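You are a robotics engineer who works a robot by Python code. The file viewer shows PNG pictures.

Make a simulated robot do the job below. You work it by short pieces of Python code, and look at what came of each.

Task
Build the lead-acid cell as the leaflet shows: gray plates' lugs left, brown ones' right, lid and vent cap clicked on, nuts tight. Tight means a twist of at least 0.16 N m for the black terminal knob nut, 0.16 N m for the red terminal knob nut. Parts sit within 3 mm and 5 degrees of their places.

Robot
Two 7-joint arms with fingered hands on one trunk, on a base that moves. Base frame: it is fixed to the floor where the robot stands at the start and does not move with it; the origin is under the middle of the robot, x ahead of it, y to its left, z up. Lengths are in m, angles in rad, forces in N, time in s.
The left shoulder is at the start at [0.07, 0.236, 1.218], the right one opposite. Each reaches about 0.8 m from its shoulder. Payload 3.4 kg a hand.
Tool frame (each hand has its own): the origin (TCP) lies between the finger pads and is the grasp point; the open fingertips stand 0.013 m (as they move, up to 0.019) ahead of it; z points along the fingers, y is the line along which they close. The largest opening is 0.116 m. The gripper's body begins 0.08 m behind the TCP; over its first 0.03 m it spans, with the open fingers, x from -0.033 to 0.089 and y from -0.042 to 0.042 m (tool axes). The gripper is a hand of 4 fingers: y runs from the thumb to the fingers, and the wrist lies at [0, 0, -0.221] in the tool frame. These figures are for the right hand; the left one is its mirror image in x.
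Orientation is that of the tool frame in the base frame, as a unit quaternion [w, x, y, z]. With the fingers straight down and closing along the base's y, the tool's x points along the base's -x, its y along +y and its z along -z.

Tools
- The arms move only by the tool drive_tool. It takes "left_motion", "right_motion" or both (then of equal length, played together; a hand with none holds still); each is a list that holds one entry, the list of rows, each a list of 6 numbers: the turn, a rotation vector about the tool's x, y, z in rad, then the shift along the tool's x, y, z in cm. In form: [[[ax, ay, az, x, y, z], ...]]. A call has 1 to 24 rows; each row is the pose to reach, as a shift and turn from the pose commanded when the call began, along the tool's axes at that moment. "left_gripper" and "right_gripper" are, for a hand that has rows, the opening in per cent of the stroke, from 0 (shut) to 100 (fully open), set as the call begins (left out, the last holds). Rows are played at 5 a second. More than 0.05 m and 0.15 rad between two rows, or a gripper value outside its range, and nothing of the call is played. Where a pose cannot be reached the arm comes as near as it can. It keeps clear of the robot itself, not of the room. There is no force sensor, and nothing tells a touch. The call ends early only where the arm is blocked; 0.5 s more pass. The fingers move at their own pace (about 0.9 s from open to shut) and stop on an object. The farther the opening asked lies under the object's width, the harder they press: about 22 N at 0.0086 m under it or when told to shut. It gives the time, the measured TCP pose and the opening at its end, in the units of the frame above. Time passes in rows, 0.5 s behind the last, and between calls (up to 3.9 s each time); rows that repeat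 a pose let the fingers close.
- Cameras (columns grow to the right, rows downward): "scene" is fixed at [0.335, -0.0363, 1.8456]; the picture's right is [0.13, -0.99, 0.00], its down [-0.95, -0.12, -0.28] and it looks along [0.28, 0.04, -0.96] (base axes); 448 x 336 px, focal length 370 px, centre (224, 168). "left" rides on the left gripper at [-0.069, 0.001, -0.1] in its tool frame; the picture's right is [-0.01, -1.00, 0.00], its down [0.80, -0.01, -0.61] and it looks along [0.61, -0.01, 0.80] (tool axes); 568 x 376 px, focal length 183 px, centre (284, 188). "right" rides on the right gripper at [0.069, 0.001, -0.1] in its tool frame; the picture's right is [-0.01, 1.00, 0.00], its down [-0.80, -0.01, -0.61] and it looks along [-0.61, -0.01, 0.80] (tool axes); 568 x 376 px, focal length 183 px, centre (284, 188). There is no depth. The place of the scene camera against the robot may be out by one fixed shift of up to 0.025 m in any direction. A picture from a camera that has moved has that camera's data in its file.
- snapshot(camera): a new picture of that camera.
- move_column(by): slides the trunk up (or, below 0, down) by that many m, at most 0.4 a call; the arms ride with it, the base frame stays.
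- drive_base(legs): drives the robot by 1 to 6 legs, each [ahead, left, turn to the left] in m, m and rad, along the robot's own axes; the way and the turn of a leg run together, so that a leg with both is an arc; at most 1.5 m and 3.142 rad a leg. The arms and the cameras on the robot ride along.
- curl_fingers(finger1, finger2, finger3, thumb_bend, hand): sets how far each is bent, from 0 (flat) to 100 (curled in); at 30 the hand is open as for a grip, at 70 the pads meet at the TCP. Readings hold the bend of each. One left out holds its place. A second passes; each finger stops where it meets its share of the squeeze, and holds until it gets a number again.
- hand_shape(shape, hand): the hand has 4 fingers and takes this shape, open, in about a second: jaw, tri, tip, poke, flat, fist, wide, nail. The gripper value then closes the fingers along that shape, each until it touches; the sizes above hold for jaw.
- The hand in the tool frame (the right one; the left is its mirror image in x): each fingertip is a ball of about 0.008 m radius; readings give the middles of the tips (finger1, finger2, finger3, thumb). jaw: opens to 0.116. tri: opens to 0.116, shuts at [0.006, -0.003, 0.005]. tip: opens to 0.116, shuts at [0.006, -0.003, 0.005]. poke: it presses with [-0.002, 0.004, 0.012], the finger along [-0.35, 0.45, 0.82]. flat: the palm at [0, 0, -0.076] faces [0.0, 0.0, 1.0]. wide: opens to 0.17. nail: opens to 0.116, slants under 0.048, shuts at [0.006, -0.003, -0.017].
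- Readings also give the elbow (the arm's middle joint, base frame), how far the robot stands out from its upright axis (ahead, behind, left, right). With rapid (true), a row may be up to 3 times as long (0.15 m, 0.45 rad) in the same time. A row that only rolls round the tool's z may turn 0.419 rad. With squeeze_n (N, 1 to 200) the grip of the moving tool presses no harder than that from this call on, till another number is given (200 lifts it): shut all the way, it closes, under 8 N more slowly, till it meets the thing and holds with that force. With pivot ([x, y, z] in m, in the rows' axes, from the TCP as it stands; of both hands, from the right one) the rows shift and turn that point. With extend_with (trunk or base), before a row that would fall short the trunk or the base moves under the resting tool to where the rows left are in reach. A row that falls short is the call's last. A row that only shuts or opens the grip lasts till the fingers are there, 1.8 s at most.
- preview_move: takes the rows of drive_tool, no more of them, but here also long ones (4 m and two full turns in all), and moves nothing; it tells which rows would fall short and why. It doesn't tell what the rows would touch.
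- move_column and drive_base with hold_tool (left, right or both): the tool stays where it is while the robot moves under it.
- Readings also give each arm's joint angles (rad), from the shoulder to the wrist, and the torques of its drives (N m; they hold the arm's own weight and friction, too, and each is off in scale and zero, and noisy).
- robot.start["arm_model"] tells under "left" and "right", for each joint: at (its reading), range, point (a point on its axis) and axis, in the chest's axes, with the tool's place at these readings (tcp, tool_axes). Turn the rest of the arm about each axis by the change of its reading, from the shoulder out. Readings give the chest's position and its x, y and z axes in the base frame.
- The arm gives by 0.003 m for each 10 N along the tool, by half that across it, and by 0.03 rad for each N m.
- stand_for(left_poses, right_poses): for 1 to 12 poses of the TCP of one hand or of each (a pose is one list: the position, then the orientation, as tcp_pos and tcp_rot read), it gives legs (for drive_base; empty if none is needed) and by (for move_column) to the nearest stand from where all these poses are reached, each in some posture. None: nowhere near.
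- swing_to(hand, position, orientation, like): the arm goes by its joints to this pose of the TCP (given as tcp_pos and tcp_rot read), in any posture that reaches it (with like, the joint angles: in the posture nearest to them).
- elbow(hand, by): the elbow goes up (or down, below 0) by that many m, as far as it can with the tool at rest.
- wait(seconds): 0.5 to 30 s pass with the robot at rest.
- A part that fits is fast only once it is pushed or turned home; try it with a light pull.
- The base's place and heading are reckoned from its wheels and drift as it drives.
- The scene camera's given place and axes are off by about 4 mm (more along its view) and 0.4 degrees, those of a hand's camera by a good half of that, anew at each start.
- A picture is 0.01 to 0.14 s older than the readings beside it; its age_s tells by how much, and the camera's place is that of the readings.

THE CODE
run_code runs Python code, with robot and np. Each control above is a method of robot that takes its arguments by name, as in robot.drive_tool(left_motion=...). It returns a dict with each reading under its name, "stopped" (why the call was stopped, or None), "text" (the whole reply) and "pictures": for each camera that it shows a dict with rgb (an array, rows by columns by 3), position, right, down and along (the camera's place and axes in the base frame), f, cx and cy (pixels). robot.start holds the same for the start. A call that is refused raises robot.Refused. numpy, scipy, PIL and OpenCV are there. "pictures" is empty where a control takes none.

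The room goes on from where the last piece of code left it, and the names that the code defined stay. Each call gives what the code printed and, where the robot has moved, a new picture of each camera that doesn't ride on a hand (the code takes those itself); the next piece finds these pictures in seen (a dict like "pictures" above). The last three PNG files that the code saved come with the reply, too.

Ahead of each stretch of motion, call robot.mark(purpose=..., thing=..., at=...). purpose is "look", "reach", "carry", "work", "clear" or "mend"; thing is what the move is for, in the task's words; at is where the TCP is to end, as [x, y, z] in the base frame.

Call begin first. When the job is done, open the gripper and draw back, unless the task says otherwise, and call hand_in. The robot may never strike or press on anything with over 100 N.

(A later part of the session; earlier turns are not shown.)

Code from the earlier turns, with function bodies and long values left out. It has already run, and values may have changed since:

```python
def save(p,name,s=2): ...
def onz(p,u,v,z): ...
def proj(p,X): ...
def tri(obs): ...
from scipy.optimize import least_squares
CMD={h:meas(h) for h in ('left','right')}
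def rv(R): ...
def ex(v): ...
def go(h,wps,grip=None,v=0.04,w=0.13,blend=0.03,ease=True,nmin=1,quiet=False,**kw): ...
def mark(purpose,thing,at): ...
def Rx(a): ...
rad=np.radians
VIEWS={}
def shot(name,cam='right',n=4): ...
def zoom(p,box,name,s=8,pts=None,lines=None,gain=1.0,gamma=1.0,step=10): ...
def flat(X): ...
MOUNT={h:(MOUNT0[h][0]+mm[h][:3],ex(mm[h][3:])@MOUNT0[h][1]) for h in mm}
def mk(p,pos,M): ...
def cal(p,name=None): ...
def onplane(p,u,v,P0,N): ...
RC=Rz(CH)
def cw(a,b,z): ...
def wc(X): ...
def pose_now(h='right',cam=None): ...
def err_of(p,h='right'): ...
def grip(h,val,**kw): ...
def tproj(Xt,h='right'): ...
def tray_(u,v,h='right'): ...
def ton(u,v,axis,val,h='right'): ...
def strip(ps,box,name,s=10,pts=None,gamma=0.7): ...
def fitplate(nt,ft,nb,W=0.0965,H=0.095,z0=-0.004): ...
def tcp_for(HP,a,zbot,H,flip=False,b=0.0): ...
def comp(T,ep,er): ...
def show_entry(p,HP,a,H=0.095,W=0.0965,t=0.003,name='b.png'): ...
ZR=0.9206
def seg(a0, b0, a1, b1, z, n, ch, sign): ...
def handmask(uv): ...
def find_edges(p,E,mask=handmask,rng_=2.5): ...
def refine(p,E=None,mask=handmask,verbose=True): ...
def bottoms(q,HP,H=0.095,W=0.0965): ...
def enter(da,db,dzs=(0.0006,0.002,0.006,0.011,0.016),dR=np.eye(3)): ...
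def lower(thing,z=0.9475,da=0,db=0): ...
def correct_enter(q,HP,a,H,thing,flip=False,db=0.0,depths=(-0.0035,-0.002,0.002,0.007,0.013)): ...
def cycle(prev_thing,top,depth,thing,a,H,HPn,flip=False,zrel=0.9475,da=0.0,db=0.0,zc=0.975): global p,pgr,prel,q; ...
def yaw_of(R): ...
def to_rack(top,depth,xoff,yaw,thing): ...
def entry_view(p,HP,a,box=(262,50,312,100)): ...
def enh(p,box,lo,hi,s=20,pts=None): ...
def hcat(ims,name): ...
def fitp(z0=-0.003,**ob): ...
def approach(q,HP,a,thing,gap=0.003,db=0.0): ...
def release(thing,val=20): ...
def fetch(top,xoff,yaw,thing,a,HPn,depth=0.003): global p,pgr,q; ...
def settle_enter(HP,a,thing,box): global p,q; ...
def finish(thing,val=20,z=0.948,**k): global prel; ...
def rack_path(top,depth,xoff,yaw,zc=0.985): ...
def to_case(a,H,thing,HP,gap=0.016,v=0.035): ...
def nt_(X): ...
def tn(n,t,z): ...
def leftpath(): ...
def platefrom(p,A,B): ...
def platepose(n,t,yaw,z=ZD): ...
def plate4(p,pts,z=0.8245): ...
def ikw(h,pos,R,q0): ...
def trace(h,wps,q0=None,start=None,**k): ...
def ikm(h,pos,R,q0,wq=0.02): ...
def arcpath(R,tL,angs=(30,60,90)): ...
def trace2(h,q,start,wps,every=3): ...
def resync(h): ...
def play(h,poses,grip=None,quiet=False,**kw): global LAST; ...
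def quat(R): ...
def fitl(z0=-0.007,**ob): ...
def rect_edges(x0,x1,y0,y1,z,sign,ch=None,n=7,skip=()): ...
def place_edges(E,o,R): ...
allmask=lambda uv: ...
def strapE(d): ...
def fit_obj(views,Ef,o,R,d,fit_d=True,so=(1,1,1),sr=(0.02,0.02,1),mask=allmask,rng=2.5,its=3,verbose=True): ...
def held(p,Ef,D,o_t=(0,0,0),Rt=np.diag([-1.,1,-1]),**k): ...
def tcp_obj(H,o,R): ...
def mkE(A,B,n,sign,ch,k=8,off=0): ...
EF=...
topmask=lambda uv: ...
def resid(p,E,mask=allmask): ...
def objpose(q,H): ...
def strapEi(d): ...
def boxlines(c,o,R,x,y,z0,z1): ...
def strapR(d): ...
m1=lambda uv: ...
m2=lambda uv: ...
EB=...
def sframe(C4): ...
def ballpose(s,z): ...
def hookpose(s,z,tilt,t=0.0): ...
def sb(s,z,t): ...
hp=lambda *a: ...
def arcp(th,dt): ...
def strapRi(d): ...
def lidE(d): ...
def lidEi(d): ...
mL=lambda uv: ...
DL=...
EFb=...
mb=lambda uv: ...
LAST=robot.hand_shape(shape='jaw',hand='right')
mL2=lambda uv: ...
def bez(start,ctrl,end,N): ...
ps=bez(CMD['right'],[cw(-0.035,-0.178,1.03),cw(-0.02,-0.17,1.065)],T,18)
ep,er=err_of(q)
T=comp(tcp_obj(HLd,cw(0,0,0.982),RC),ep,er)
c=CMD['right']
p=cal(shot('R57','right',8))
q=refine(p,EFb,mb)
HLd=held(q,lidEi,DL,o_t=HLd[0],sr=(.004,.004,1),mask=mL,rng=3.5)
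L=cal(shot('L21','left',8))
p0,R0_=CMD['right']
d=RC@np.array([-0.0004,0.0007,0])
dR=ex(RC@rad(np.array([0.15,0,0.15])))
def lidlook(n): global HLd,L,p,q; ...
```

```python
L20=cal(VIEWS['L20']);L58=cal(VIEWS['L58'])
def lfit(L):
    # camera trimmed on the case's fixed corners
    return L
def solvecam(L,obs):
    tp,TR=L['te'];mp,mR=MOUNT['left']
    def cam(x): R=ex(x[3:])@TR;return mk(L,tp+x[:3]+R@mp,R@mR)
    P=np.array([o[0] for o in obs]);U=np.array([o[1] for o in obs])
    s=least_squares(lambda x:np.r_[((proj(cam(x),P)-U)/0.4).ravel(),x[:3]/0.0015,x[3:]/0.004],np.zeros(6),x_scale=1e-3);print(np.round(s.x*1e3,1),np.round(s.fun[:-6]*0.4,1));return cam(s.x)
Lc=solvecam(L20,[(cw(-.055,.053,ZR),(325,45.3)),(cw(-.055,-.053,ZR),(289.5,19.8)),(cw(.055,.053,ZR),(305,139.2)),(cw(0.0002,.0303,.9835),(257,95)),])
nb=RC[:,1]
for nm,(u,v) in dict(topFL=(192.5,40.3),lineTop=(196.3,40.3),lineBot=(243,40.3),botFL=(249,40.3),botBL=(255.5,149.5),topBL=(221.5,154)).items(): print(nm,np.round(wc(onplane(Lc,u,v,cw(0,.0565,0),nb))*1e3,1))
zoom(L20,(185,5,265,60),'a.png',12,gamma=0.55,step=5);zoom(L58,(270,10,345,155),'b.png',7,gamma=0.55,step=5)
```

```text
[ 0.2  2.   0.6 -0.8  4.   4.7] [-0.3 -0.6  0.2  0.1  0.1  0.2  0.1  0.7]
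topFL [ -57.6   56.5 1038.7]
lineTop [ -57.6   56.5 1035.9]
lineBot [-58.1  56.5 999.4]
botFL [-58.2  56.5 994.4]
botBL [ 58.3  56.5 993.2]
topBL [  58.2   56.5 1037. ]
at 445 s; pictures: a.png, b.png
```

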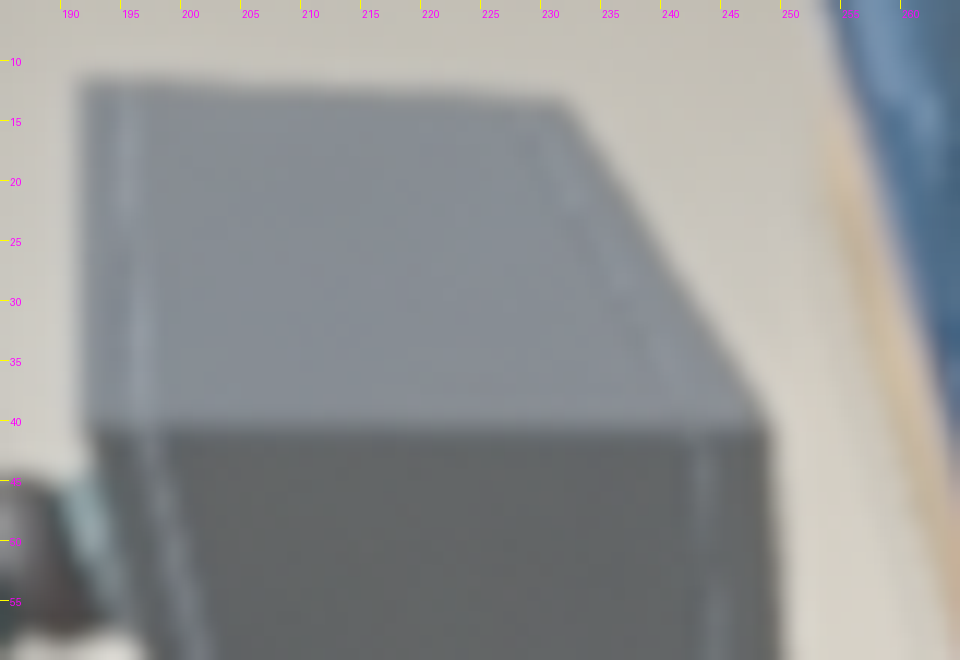

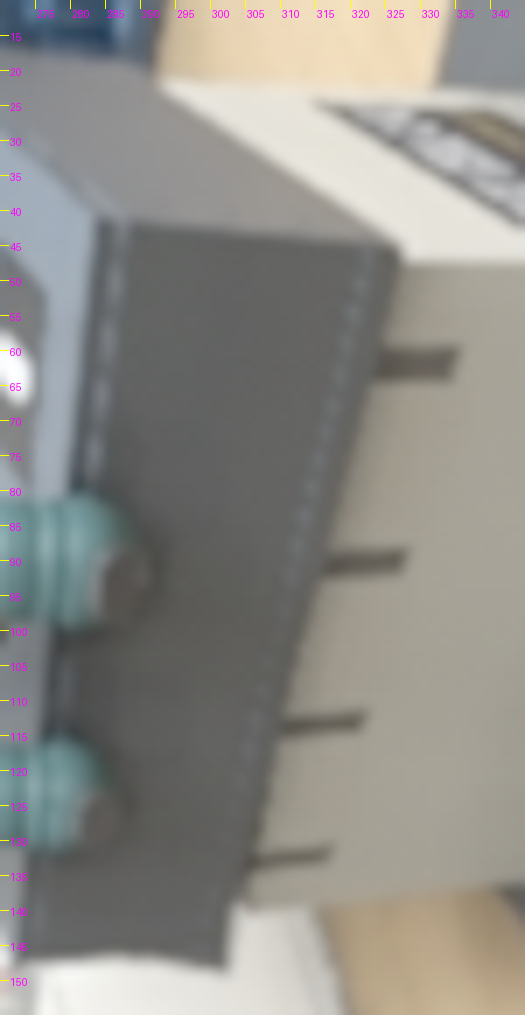

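```python
q30=refine(cal(VIEWS['R30']),EB,topmask);q14=refine(cal(VIEWS['R14']),EF,topmask);q45=refine(cal(VIEWS['R45']),EF,topmask);q18=refine(cal(VIEWS['R18']),EF,topmask)
print([np.round(wc(onz(q30,u,v,.9334))[:2]*1e3,1) for u,v in [(268.6,73.3),(268.7,91.8),(269.9,109.3),(270.5,125.6),(270,139)]])
print([np.round(wc(onz(q14,u,v,.9334))[:2]*1e3,1) for u,v in [(228.5,94.8),(344,94.3),(231,113),(341.5,112.5),(233,128.6),(339,128.5)]])
pts=[cw(a,b,.9334) for a in(-.035,-.021,-.007,.007,.021,.035) for b in(-.048,.048)]
zoom(q18,(180,80,240,185),'a.png',9,pts=proj(q18,pts),gamma=0.8,step=5);zoom(q30,(245,40,290,160),'b.png',8,pts=proj(q30,pts),gamma=0.8,step=5)
zoom(cal(VIEWS['R58']),(215,160,360,205),'c.png',8,gamma=0.6)
```

```text
refine n 40 dx mm [-0.37 -1.22 -1.27] deg [-0.08  0.01  0.13] rms px 0.4
refine n 66 dx mm [ 1.08  0.04 -0.06] deg [0.05 0.08 0.04] rms px 0.68
refine n 61 dx mm [ 0.76 -0.38  0.22] deg [0.08 0.07 0.06] rms px 0.68
refine n 66 dx mm [ 1.12 -0.22 -0.18] deg [0.12 0.14 0.07] rms px 0.48
[array([ 34.9, -49.1]), array([ 21.7, -48.3]), array([  7.8, -48.4]), array([ -6.6, -48.1]), array([-19.7, -46.7])]
[array([-35.2, -47. ]), array([-35.5,  47.6]), array([-21. , -47.4]), array([-21.3,  48.2]), array([ -7.5, -48. ]), array([-7.3, 48.5])]
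at 445 s; pictures: a.png, b.png, c.png
```

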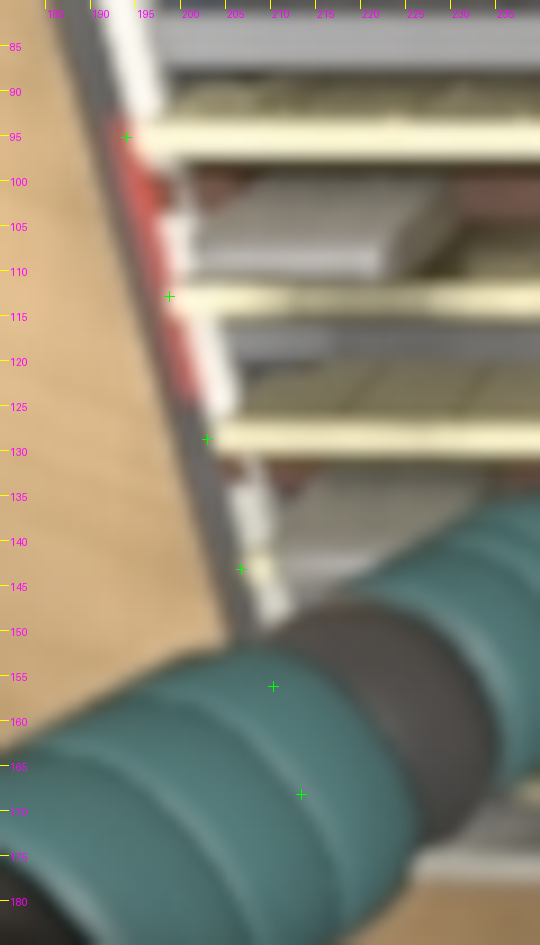

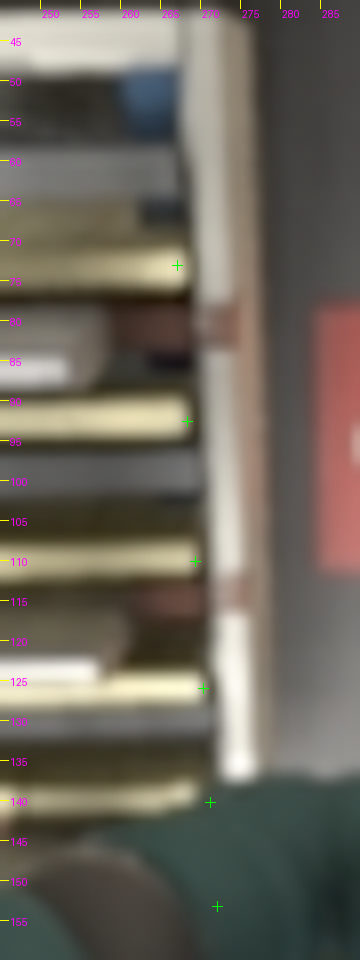

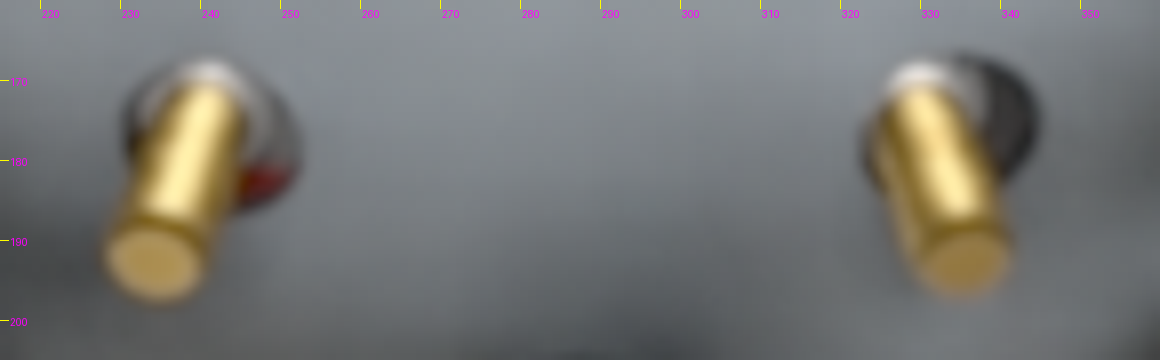

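```python
epL=np.array([0.0012,0.0004,-0.0009]);erL=np.array([-0.0065,0.003,-0.005])
def lidcmd(a,b,ztop,roll=0,pitch=0,yaw=0):
    R=RC@ex(rad(np.array([roll,pitch,yaw])));o=cw(a*1e-3,b*1e-3,ztop-0.039)+R@[0,0,0.039]
    return comp(tcp_obj(HLd,o,R),epL,erL)
T=lidcmd(0,-1.0,0.9722,roll=-1.5,yaw=-0.2);c=CMD['right']
print(np.round(RC.T@(T[0]-c[0])*1e3,1),np.round(np.degrees(RC.T@rv(T[1]@c[1].T)),2))
mark('mend','lid',T[0])
go('right',[T],v=0.004,nmin=4)
lidlook('59')
```

```text
[-0.   0.1 10.3] [-0.75  2.03 -0.31]
right t 447.2 pos [0.7042 0.2708 0.9726] err mm [ 0.   2.2 -0.6] rot err deg [-0.31  0.11 -0.08] gap 0.1111 q [1.339, 0.367, -1.285, 1.3, -1.803, 1.714, 2.73] chestz 1.2161 stopped None
[[ 0.0191  0.0618  0.0066]
 [-0.019   0.0612  0.006 ]
 [-0.0188 -0.0609  0.0055]
 [ 0.0189 -0.0607  0.0051]]
refine n 25 dx mm [ 0.79 -0.62  0.1 ] deg [-0.02 -0.02  0.03] rms px 0.11
held at mm [0.06 0.08 0.87] rot [-1.12 -0.32 -0.26]
object at mm [ -0.5   0.9 971.8] rot deg [-1.09  1.72 -0.15]
err (array([ 0.0004,  0.0012, -0.0006]), array([-0.0068,  0.001 , -0.0016])) [16.81, 0.79, 5.83, 1.84, 0.04, 0.2, -0.02]
at 447 s; pictures: scene, b.png, a.png
```

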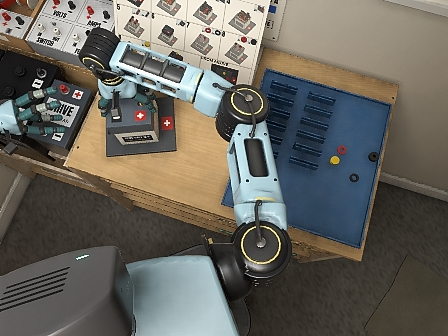

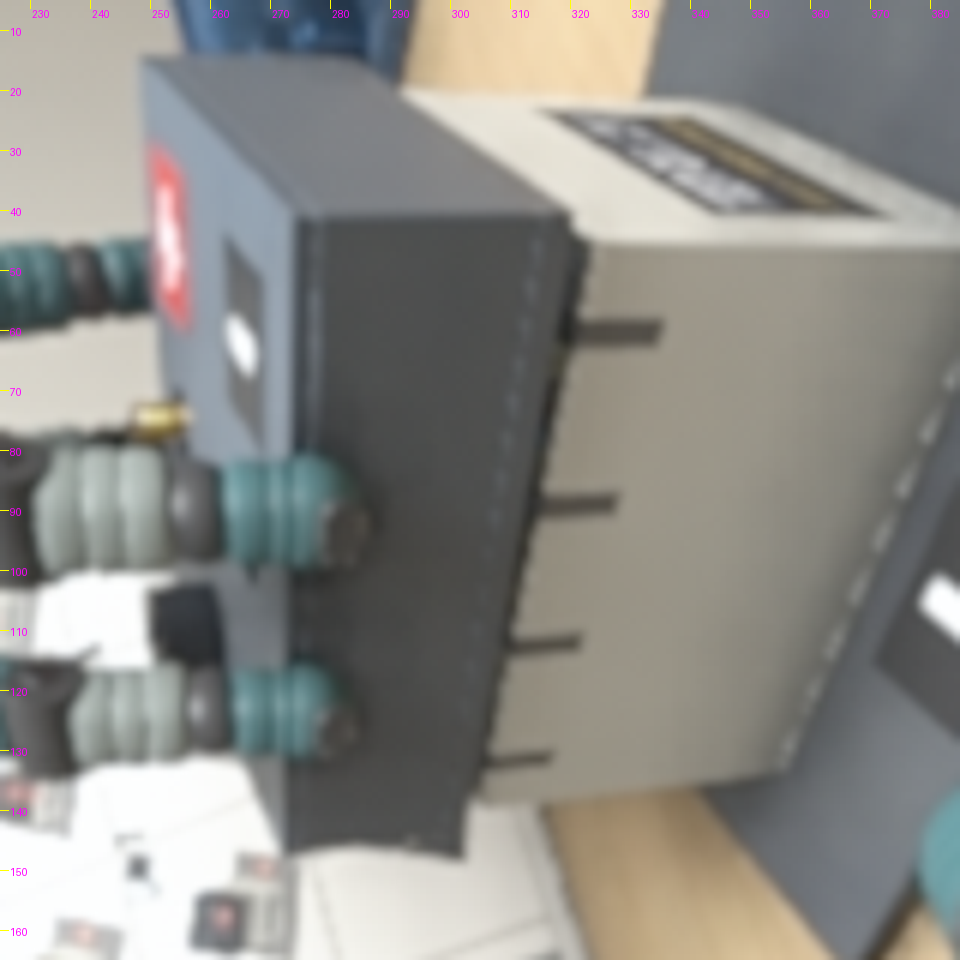

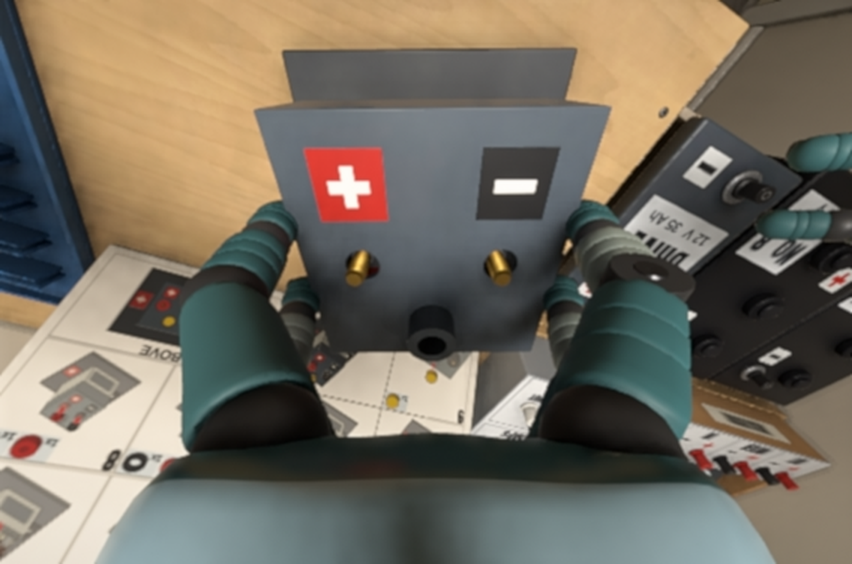

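```python
epL,erL=err_of(q);epL=epL*[1,1,0.5]
T1=lidcmd(0,-1.0,0.9722,roll=-1.1,pitch=0.3,yaw=-0.2);T2=lidcmd(0,-0.9,0.9685,roll=-0.7,pitch=0.1,yaw=-0.2);c=CMD['right']
print(np.round(RC.T@(T1[0]-c[0])*1e3,1),np.round(np.degrees(RC.T@rv(T1[1]@c[1].T)),2))
play('right',[T1,T1,((T1[0]+T2[0])/2,T2[1]),T2])
lidlook('60')
```

```text
[ 0.7 -1.2  0.1] [-0.01 -1.42 -0.04]
right t 448.6 pos [0.7047 0.2667 0.9721] err mm [-0.3 -0.8  2.4] rot err deg [ 0.35  0.37 -0.05] gap 0.1111 q [1.328, 0.398, -1.283, 1.347, -1.819, 1.686, 2.742] chestz 1.2161 stopped None
[[ 0.0191  0.0618  0.0066]
 [-0.019   0.0612  0.006 ]
 [-0.0188 -0.0609  0.0055]
 [ 0.0189 -0.0607  0.0051]]
refine n 26 dx mm [ 0.52  0.41 -0.58] deg [ 0.02 -0.02  0.02] rms px 0.1
held at mm [ 0.04 -0.01  0.1 ] rot [-0.7   0.4  -0.29]
object at mm [  0.   -1.6 970.7] rot deg [ 0.52  0.93 -0.2 ]
err (array([0.0005, 0.0001, 0.0012]), array([ 0.0063,  0.0062, -0.0012])) [15.01, 0.03, 4.16, 1.14, -0.08, 0.31, 0.0]
at 449 s; pictures: scene, b.png, a.png
```

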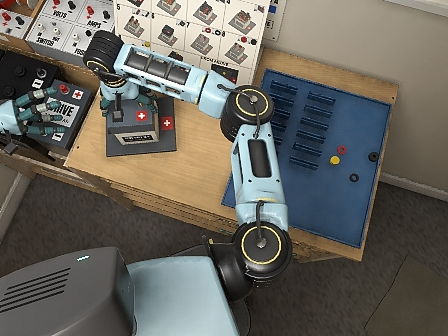

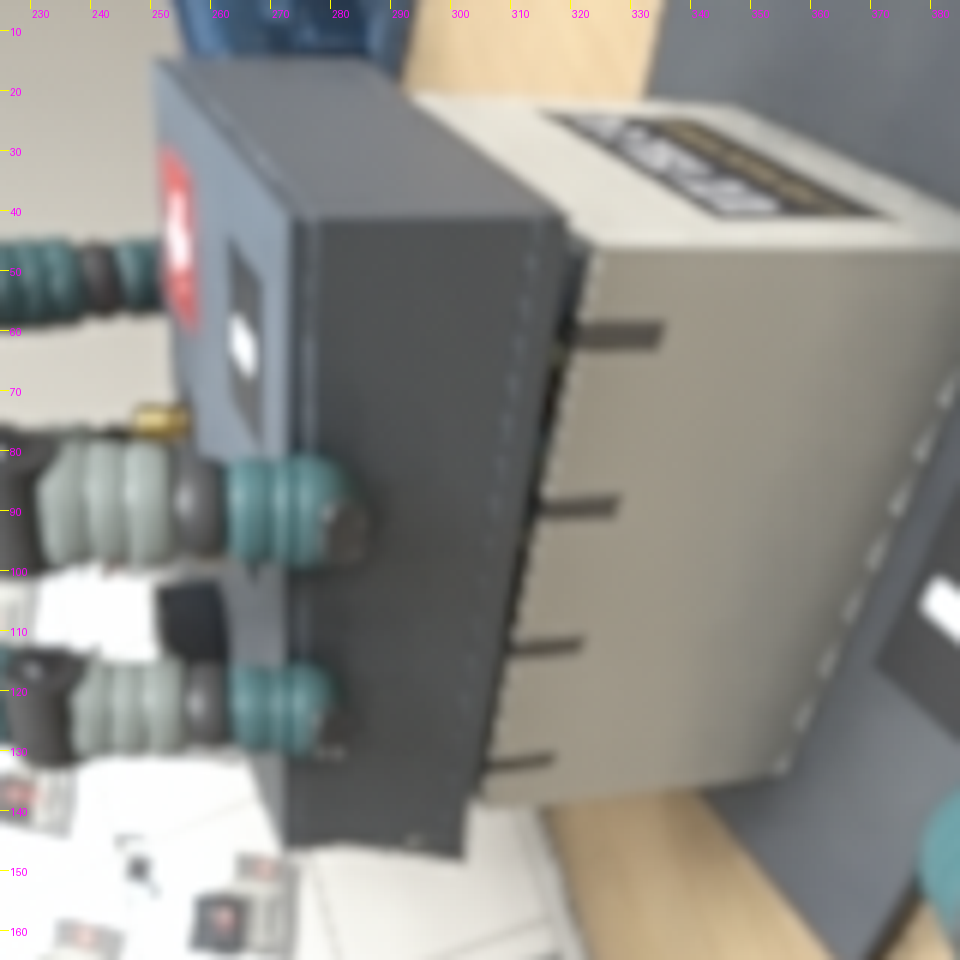

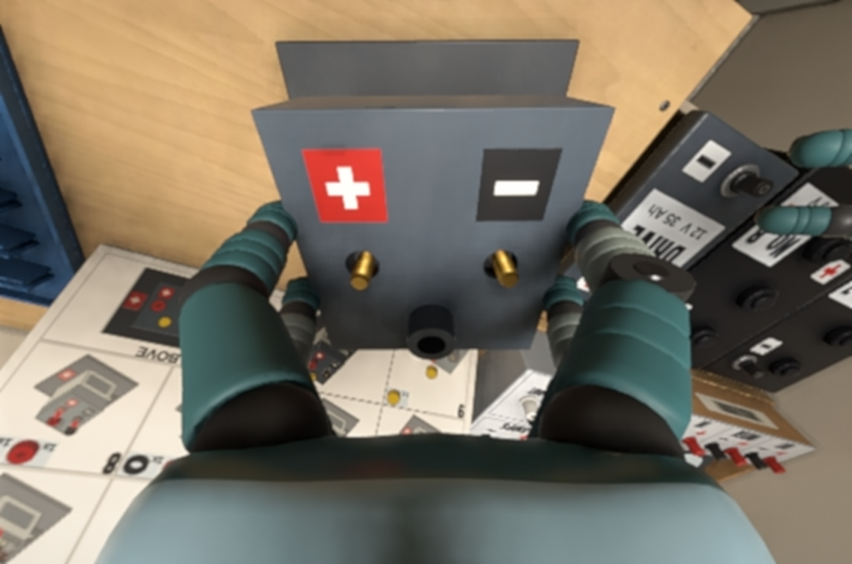

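```python
c=CMD['right'];d=RC@np.array([0,0.0017,0]);dR=ex(RC@rad(np.array([0.5,0,0.1])))
play('right',[(c[0]+d*0.5,dR@c[1]),(c[0]+d,dR@c[1]),(c[0]+d,dR@c[1])])
lidlook('61')
```

```text
right t 449.7 pos [0.7028 0.2708 0.9679] err mm [-1.8  1.7 -1.8] rot err deg [-0.15  0.37 -0.14] gap 0.1111 q [1.323, 0.393, -1.285, 1.346, -1.822, 1.682, 2.745] chestz 1.2165 stopped None
[[ 0.0191  0.0618  0.0066]
 [-0.019   0.0612  0.006 ]
 [-0.0188 -0.0609  0.0055]
 [ 0.0189 -0.0607  0.0051]]
refine n 26 dx mm [ 0.63 -0.82 -0.37] deg [-0.03 -0.02  0.02] rms px 0.11
held at mm [ 0.07 -0.02  0.61] rot [-1.01 -0.48 -0.28]
object at mm [ -0.7   0.8 966.9] rot deg [ 0.12  0.09 -0.14]
err (array([-0.0003,  0.0007, -0.0021]), array([-0.0039,  0.0046, -0.002 ])) [18.98, 0.25, 6.51, 2.17, -0.01, 0.24, 0.0]
at 450 s; pictures: scene, b.png, a.png
```

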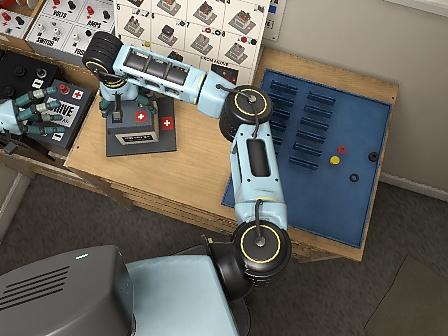

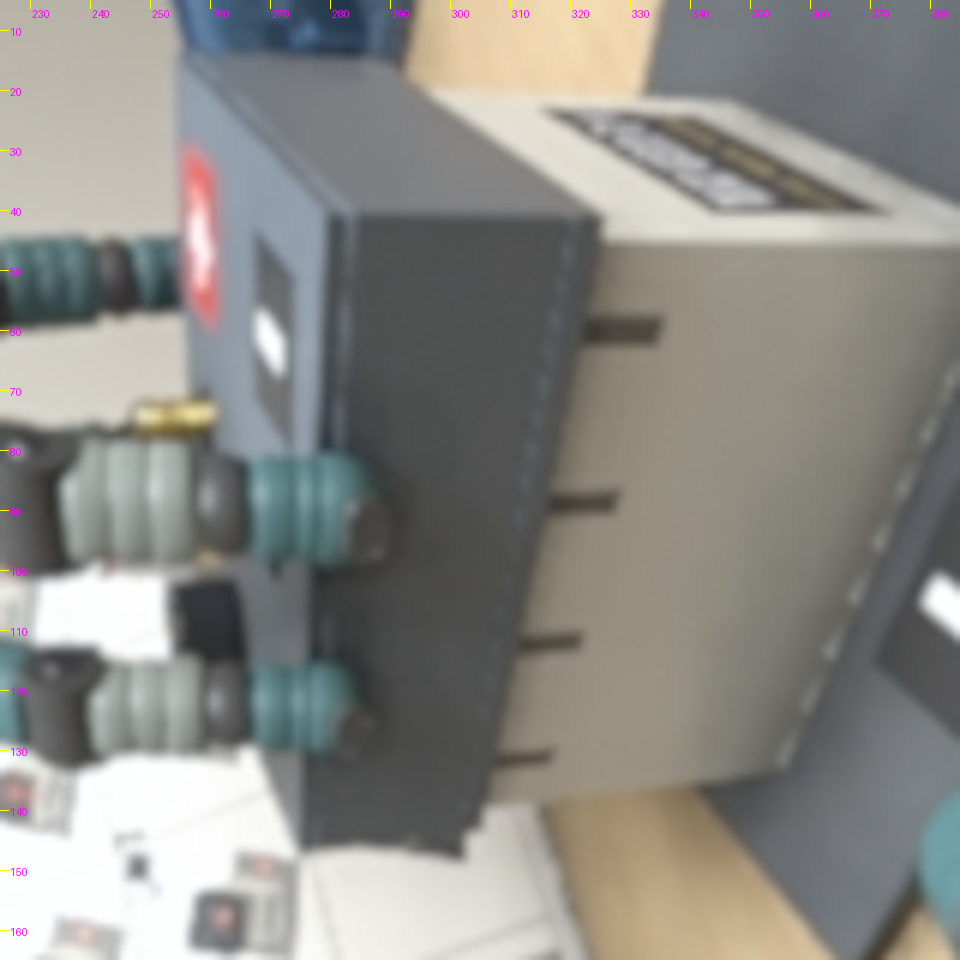

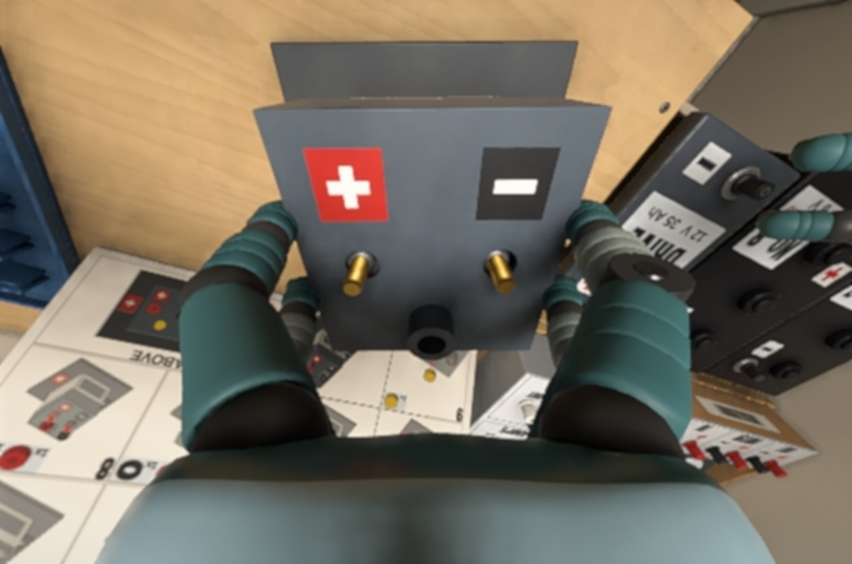

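```python
c=CMD['right'];d=RC@np.array([0.0005,-0.0006,0])
mark('work','press lid home',c[0]-[0,0,0.012])
play('right',[(c[0]+d-[0,0,z],c[1]) for z in (0.0005,0.002,0.004,0.0065,0.009)])
lidlook('62')
```

```text
right t 450.9 pos [0.704  0.2684 0.9616] err mm [-1.2 -0.2  0.9] rot err deg [-0.36  0.23 -0.26] gap 0.1111 q [1.314, 0.393, -1.292, 1.339, -1.829, 1.67, 2.738] chestz 1.2164 stopped None
[[ 0.0191  0.0618  0.0066]
 [-0.019   0.0612  0.006 ]
 [-0.0192 -0.0621  0.0063]
 [ 0.0189 -0.0607  0.0051]]
refine n 26 dx mm [0.58 0.29 0.41] deg [ 0.01 -0.01  0.07] rms px 0.11
held at mm [0.07 0.02 0.56] rot [-1.3  -0.2  -0.27]
object at mm [ -0.2  -0.4 961. ] rot deg [-0.27  0.33 -0.17]
err (array([-0.0001,  0.    ,  0.0009]), array([-0.0054,  0.0036, -0.0027])) [14.61, 0.26, 4.31, 1.66, 0.18, 0.18, -0.06]
at 451 s; pictures: scene, b.png, a.png
```

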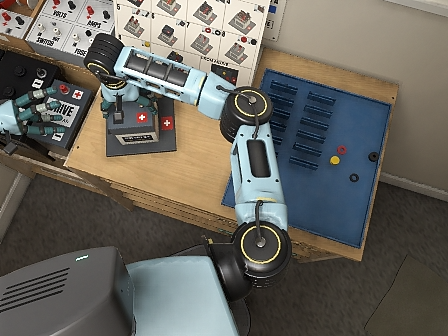

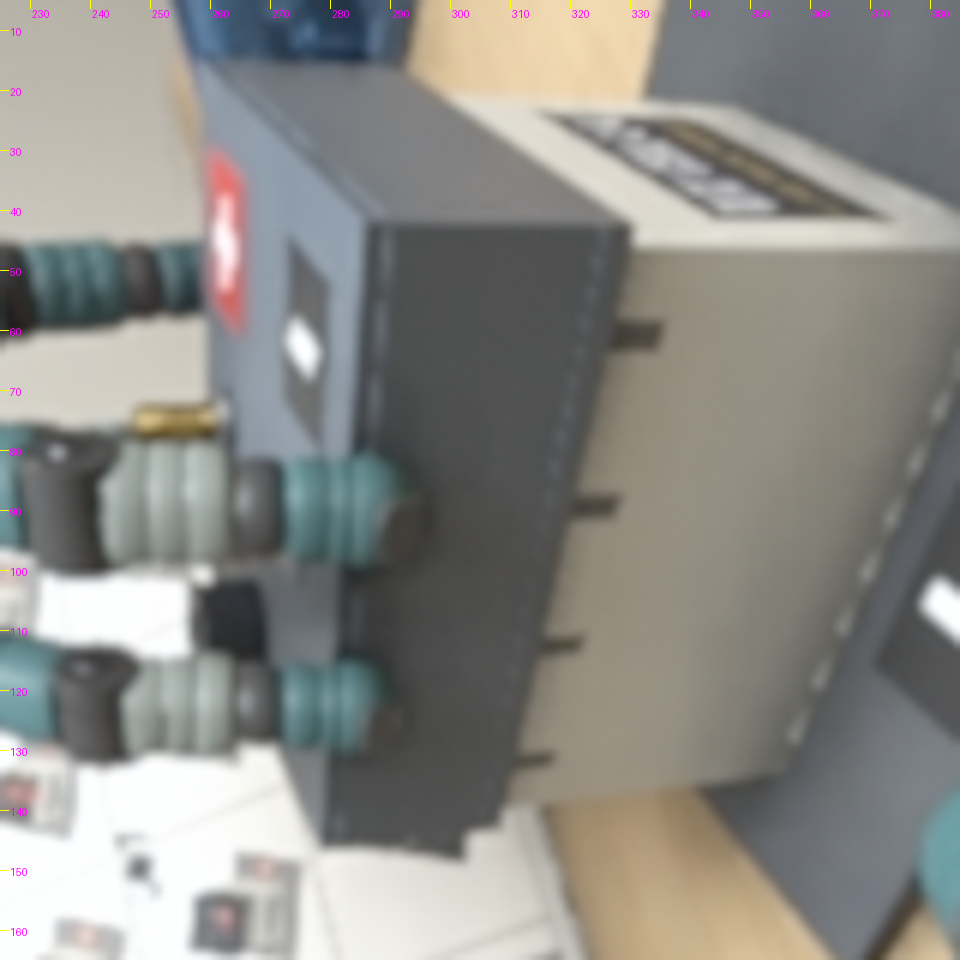

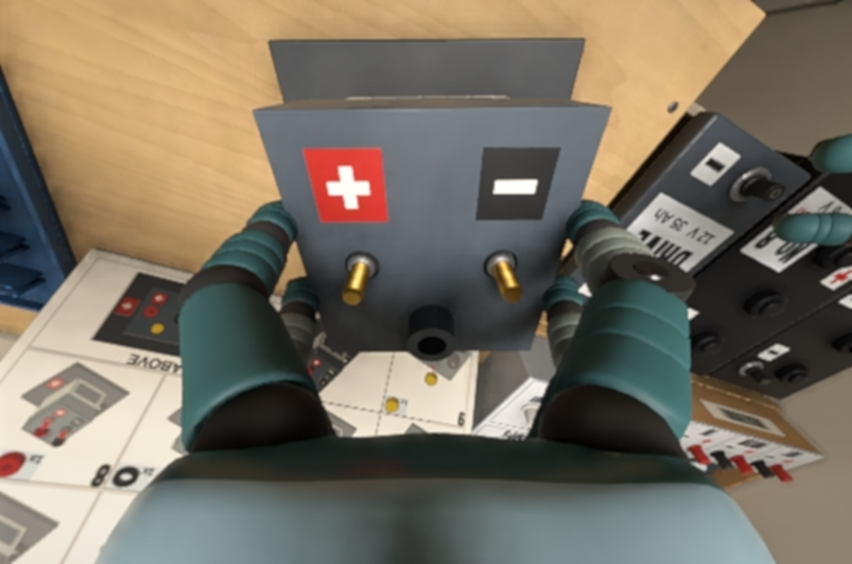

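```python
c=CMD['right'];PLID=c
play('right',[(c[0]-[0,0,z],c[1]) for z in (0.003,0.006,0.009)])
lidlook('63')
```

```text
right t 451.8 pos [0.7042 0.2695 0.9598] err mm [-1.   0.9  8.1] rot err deg [-0.34  0.01 -0.26] gap 0.111 q [1.311, 0.389, -1.295, 1.328, -1.834, 1.665, 2.733] chestz 1.217 stopped None
[[ 0.0191  0.0618  0.0066]
 [-0.019   0.0612  0.006 ]
 [-0.0192 -0.0621  0.0063]
 [ 0.0189 -0.0607  0.0051]]
refine n 26 dx mm [ 0.9  -0.5   0.12] deg [-0.01 -0.02  0.09] rms px 0.12
held at mm [ 0.01  0.12 -0.33] rot [-1.43 -0.08 -0.25]
object at mm [ -0.3   0.  959.9] rot deg [-0.51  0.28 -0.15]
err (array([-0.0004,  0.0003,  0.0079]), array([-0.0065,  0.0001, -0.0026])) [4.57, 0.89, 0.2, -0.35, 0.05, 0.12, -0.08]
at 452 s; pictures: scene, b.png, a.png
```

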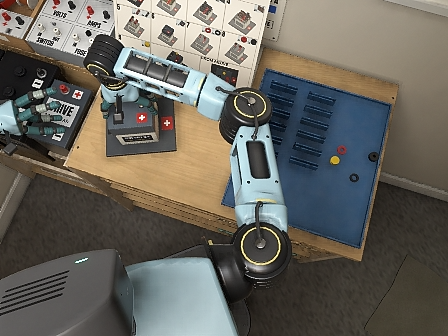

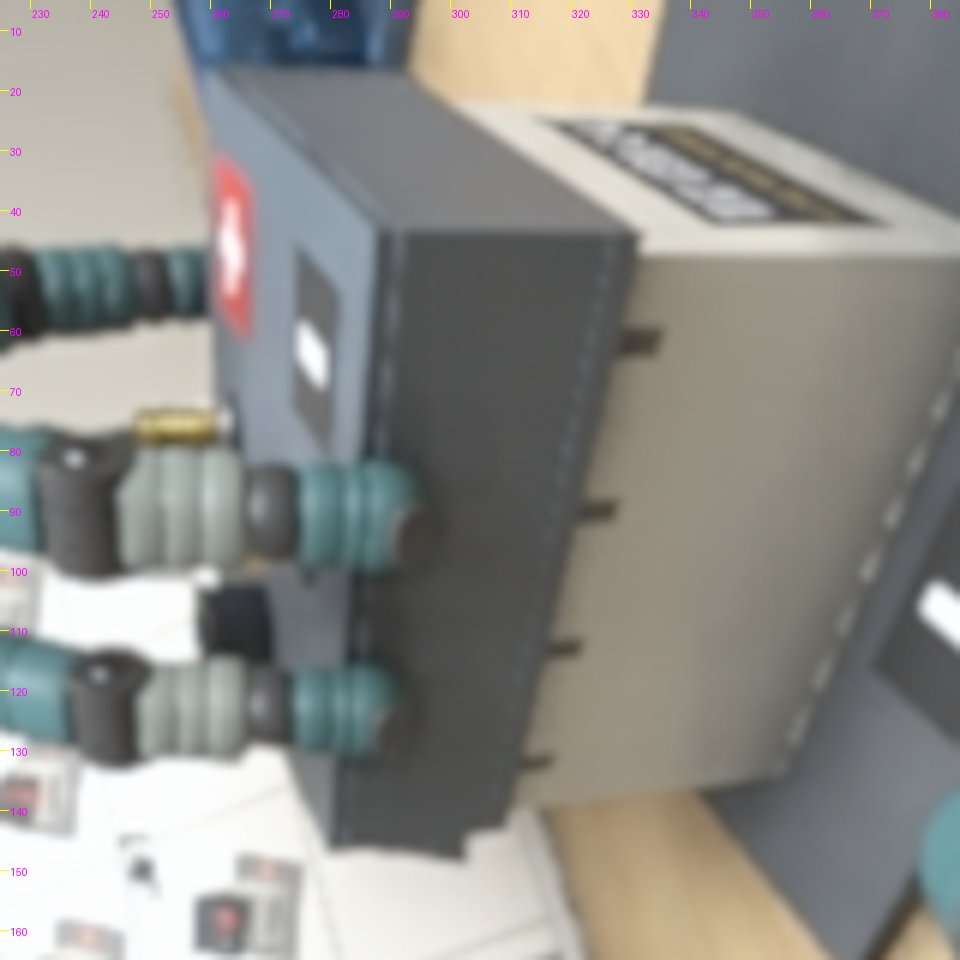

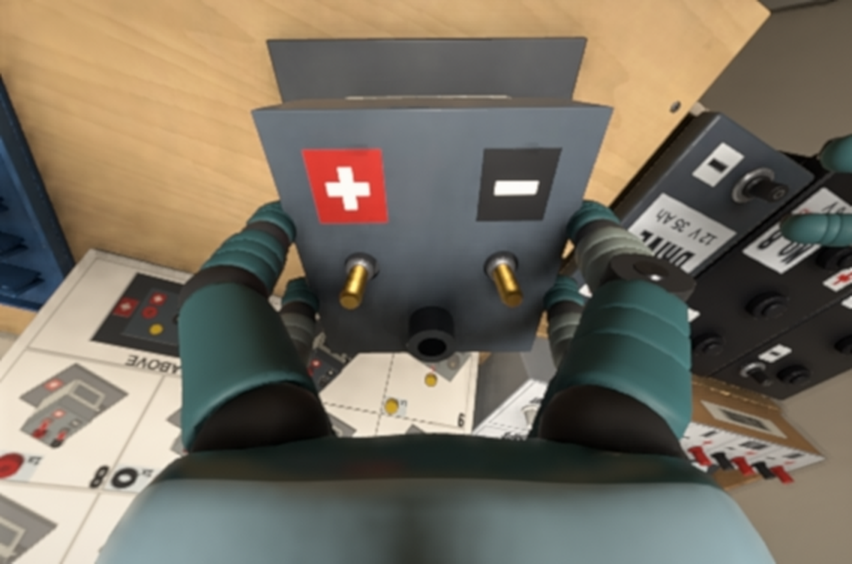

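```python
c=CMD['right']
mark('work','try lid with a light pull',c[0]+[0,0,0.012])
play('right',[(c[0]+[0,0,z],c[1]) for z in (0.004,0.008,0.0105,0.012)])
lidlook('64')
```

```text
right t 453.0 pos [0.7047 0.2691 0.9601] err mm [-0.5  0.5 -3.6] rot err deg [-0.59  0.21 -0.26] gap 0.111 q [1.316, 0.389, -1.293, 1.337, -1.829, 1.674, 2.74] chestz 1.2165 stopped None
[[ 0.0191  0.0618  0.0066]
 [-0.019   0.0612  0.006 ]
 [-0.0187 -0.0608  0.0064]
 [ 0.0189 -0.0607  0.0051]]
refine n 26 dx mm [ 0.09 -0.24  0.31] deg [-0.    0.    0.11] rms px 0.11
held at mm [0.19 0.14 1.02] rot [-1.27 -0.33 -0.24]
object at mm [ -0.3   0.3 959.9] rot deg [-0.49  0.26 -0.13]
err (array([-0.0002,  0.0005, -0.0027]), array([-0.0101,  0.0035, -0.0025])) [19.4, 0.87, 7.18, 1.6, -0.29, 0.0, 0.0]
at 453 s; pictures: scene, b.png, a.png
```

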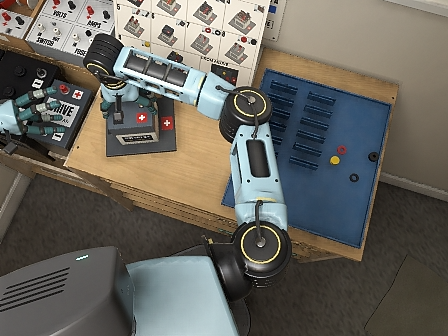

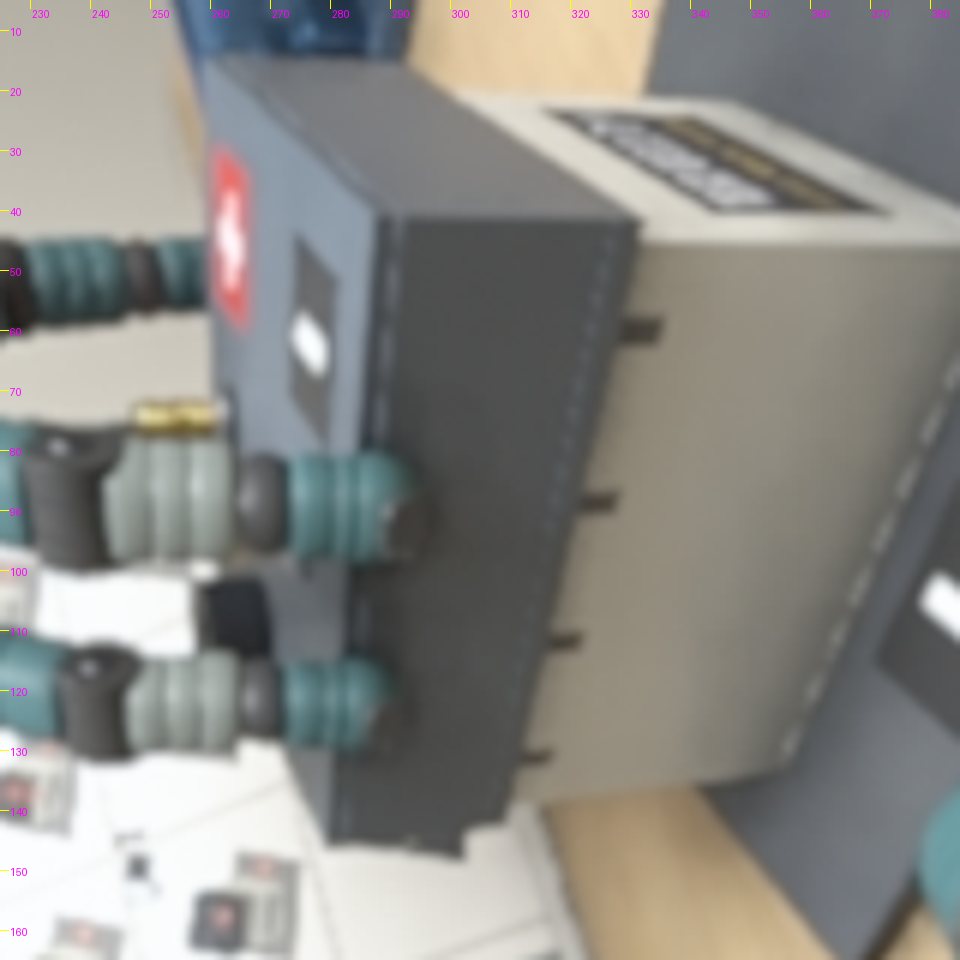

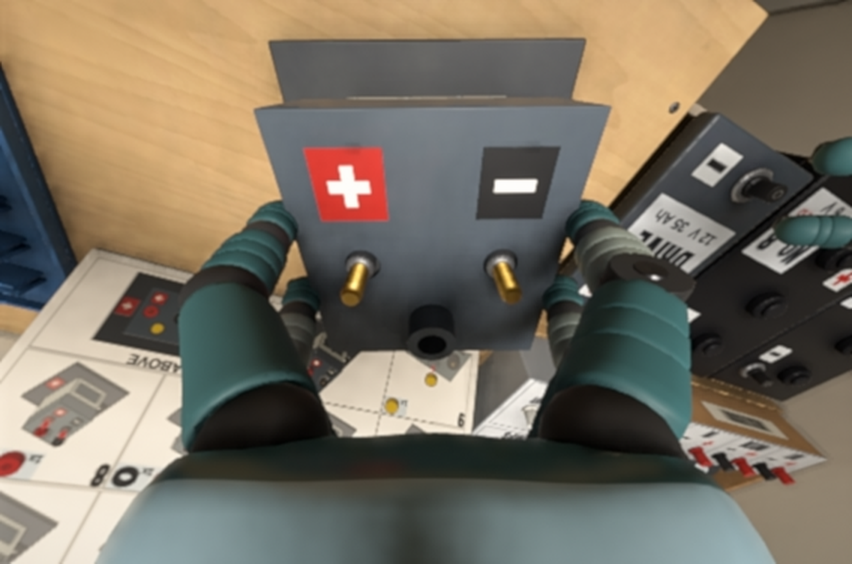

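```python
c=CMD['right']
play('right',[(c[0]+[0,0,z],c[1]) for z in (0.0015,0.0027)])
lidlook('65')
```

```text
right t 453.5 pos [0.7047 0.2691 0.9605] err mm [-0.5  0.5 -5.9] rot err deg [-0.59  0.21 -0.26] gap 0.111 q [1.316, 0.391, -1.293, 1.342, -1.829, 1.676, 2.744] chestz 1.2165 stopped None
[[ 0.0191  0.0618  0.0066]
 [-0.019   0.0612  0.006 ]
 [-0.0187 -0.0608  0.0064]
 [ 0.0189 -0.0607  0.0051]]
refine n 26 dx mm [ 0.07 -0.27  0.25] deg [-0.01  0.    0.09] rms px 0.11
held at mm [0.17 0.16 1.22] rot [-1.25 -0.48 -0.2 ]
object at mm [ -0.3   0.2 960. ] rot deg [-0.48  0.12 -0.11]
err (array([-0.0003,  0.0005, -0.0052]), array([-0.0101,  0.0035, -0.0028])) [23.15, 1.11, 8.62, 2.22, -0.08, 0.09, 0.0]
at 454 s; pictures: scene, b.png, a.png
```

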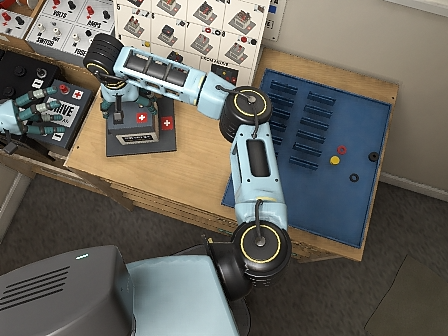

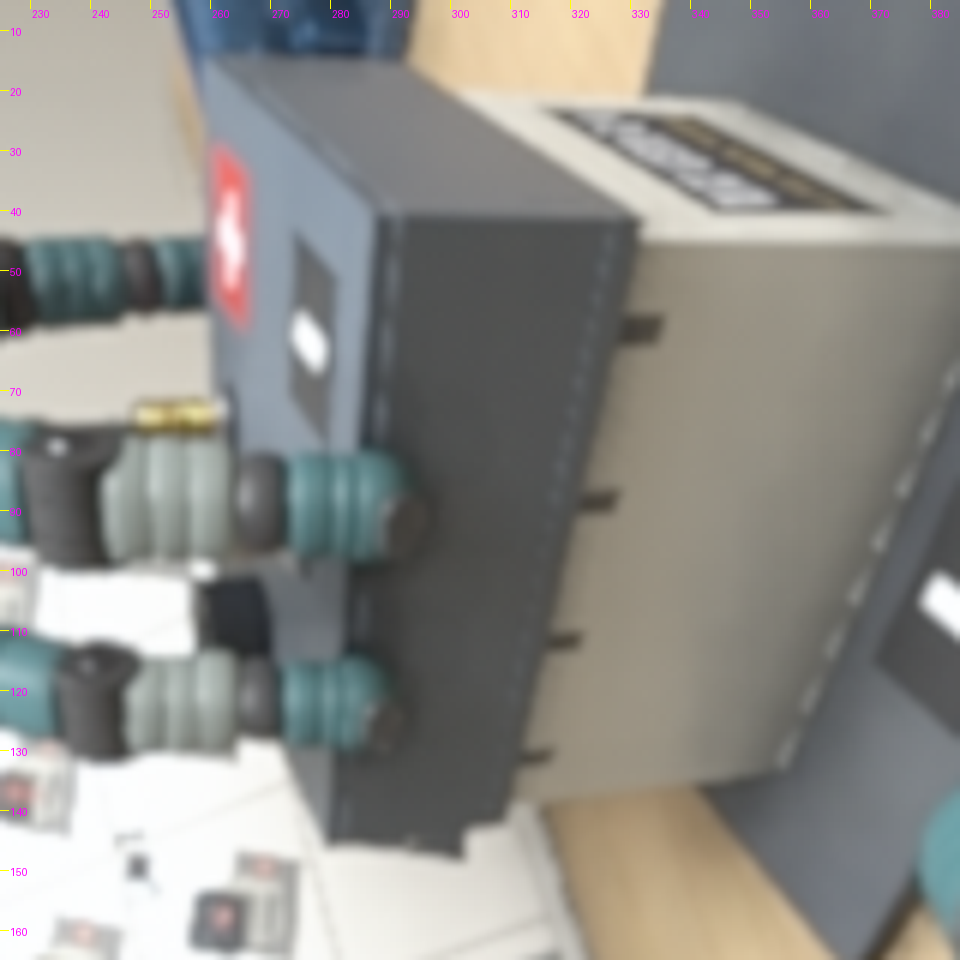

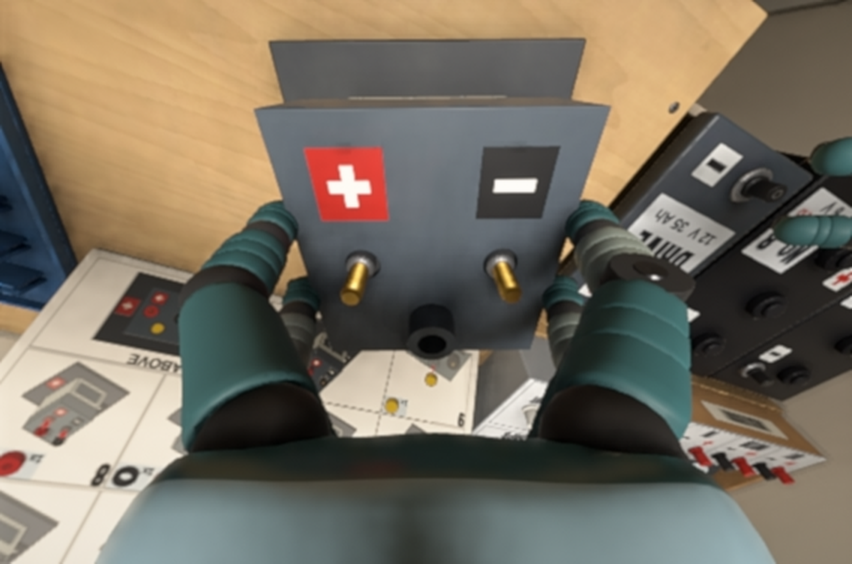

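```python
c=CMD['right'];b_=c[0]-[0,0,0.005]
mark('clear','lid',b_+[0,0,0.06])
play('right',[(b_,c[1]),(b_,c[1]),(b_+[0,0,0.006],c[1]),(b_+[0,0,0.03],c[1]),(b_+[0,0,0.058],c[1])],grip=100)
p=cal(shot('R66','right',8));q=refine(p,EFb,mb);save(p,'a.png',2)
o,R_,_=fit_obj([q],lidEi,cw(0,0,.96),RC,DL,fit_d=False,sr=(.005,.005,1),mask=mL2);print(wc(o))
Ws={}
for nm,views in dict(red=[('R20',196,223),('R24',133,220),('R19',264.5,218)],black=[('R20',390,180),('R24',358,170),('R21',313,195),('R19',422,183)]).items():
    print(nm,tri([(cal(VIEWS[v]),u/2,w/2) for v,u,w in views]+[(cal(VIEWS['S6']),*{'red':(341.7,149.7),'black':(354.2,177.6)}[nm])]))
zoom(cal(VIEWS['R21']),(0,60,200,210),'b.png',5,gamma=0.7)
```

```text
right t 455.1 pos [0.7046 0.2689 1.0199] err mm [-0.6  0.3  0.5] rot err deg [-0.16  0.49 -0.14] gap 0.1158 q [1.403, 0.384, -1.243, 1.346, -1.77, 1.773, 2.756] chestz 1.2167 stopped None
refine n 26 dx mm [ 0.68  0.18 -0.48] deg [ 0.01 -0.03  0.06] rms px 0.07
n 56 o [0.7049 0.2691 0.96  ] rot [-0.55 -0.02 -0.12] dims [118.09 112.    20.35  46.55  17.12  43.35] rms 0.12
[-0.0002  0.      0.96  ]
red (array([ 0.7161, -0.3168,  0.8314]), [array([-0.5,  0.1]), array([ 0.6, -0.9]), array([1.2, 1.1]), array([ 0.2, -0.3])])
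black (array([ 0.639 , -0.3561,  0.8295]), [array([-0.1, -0.4]), array([ 1.1, -0.7]), array([ 0. , -0.1]), array([0.6, 1.2]), array([ 0.1, -0.4])])
at 455 s; pictures: scene, a.png, b.png
```

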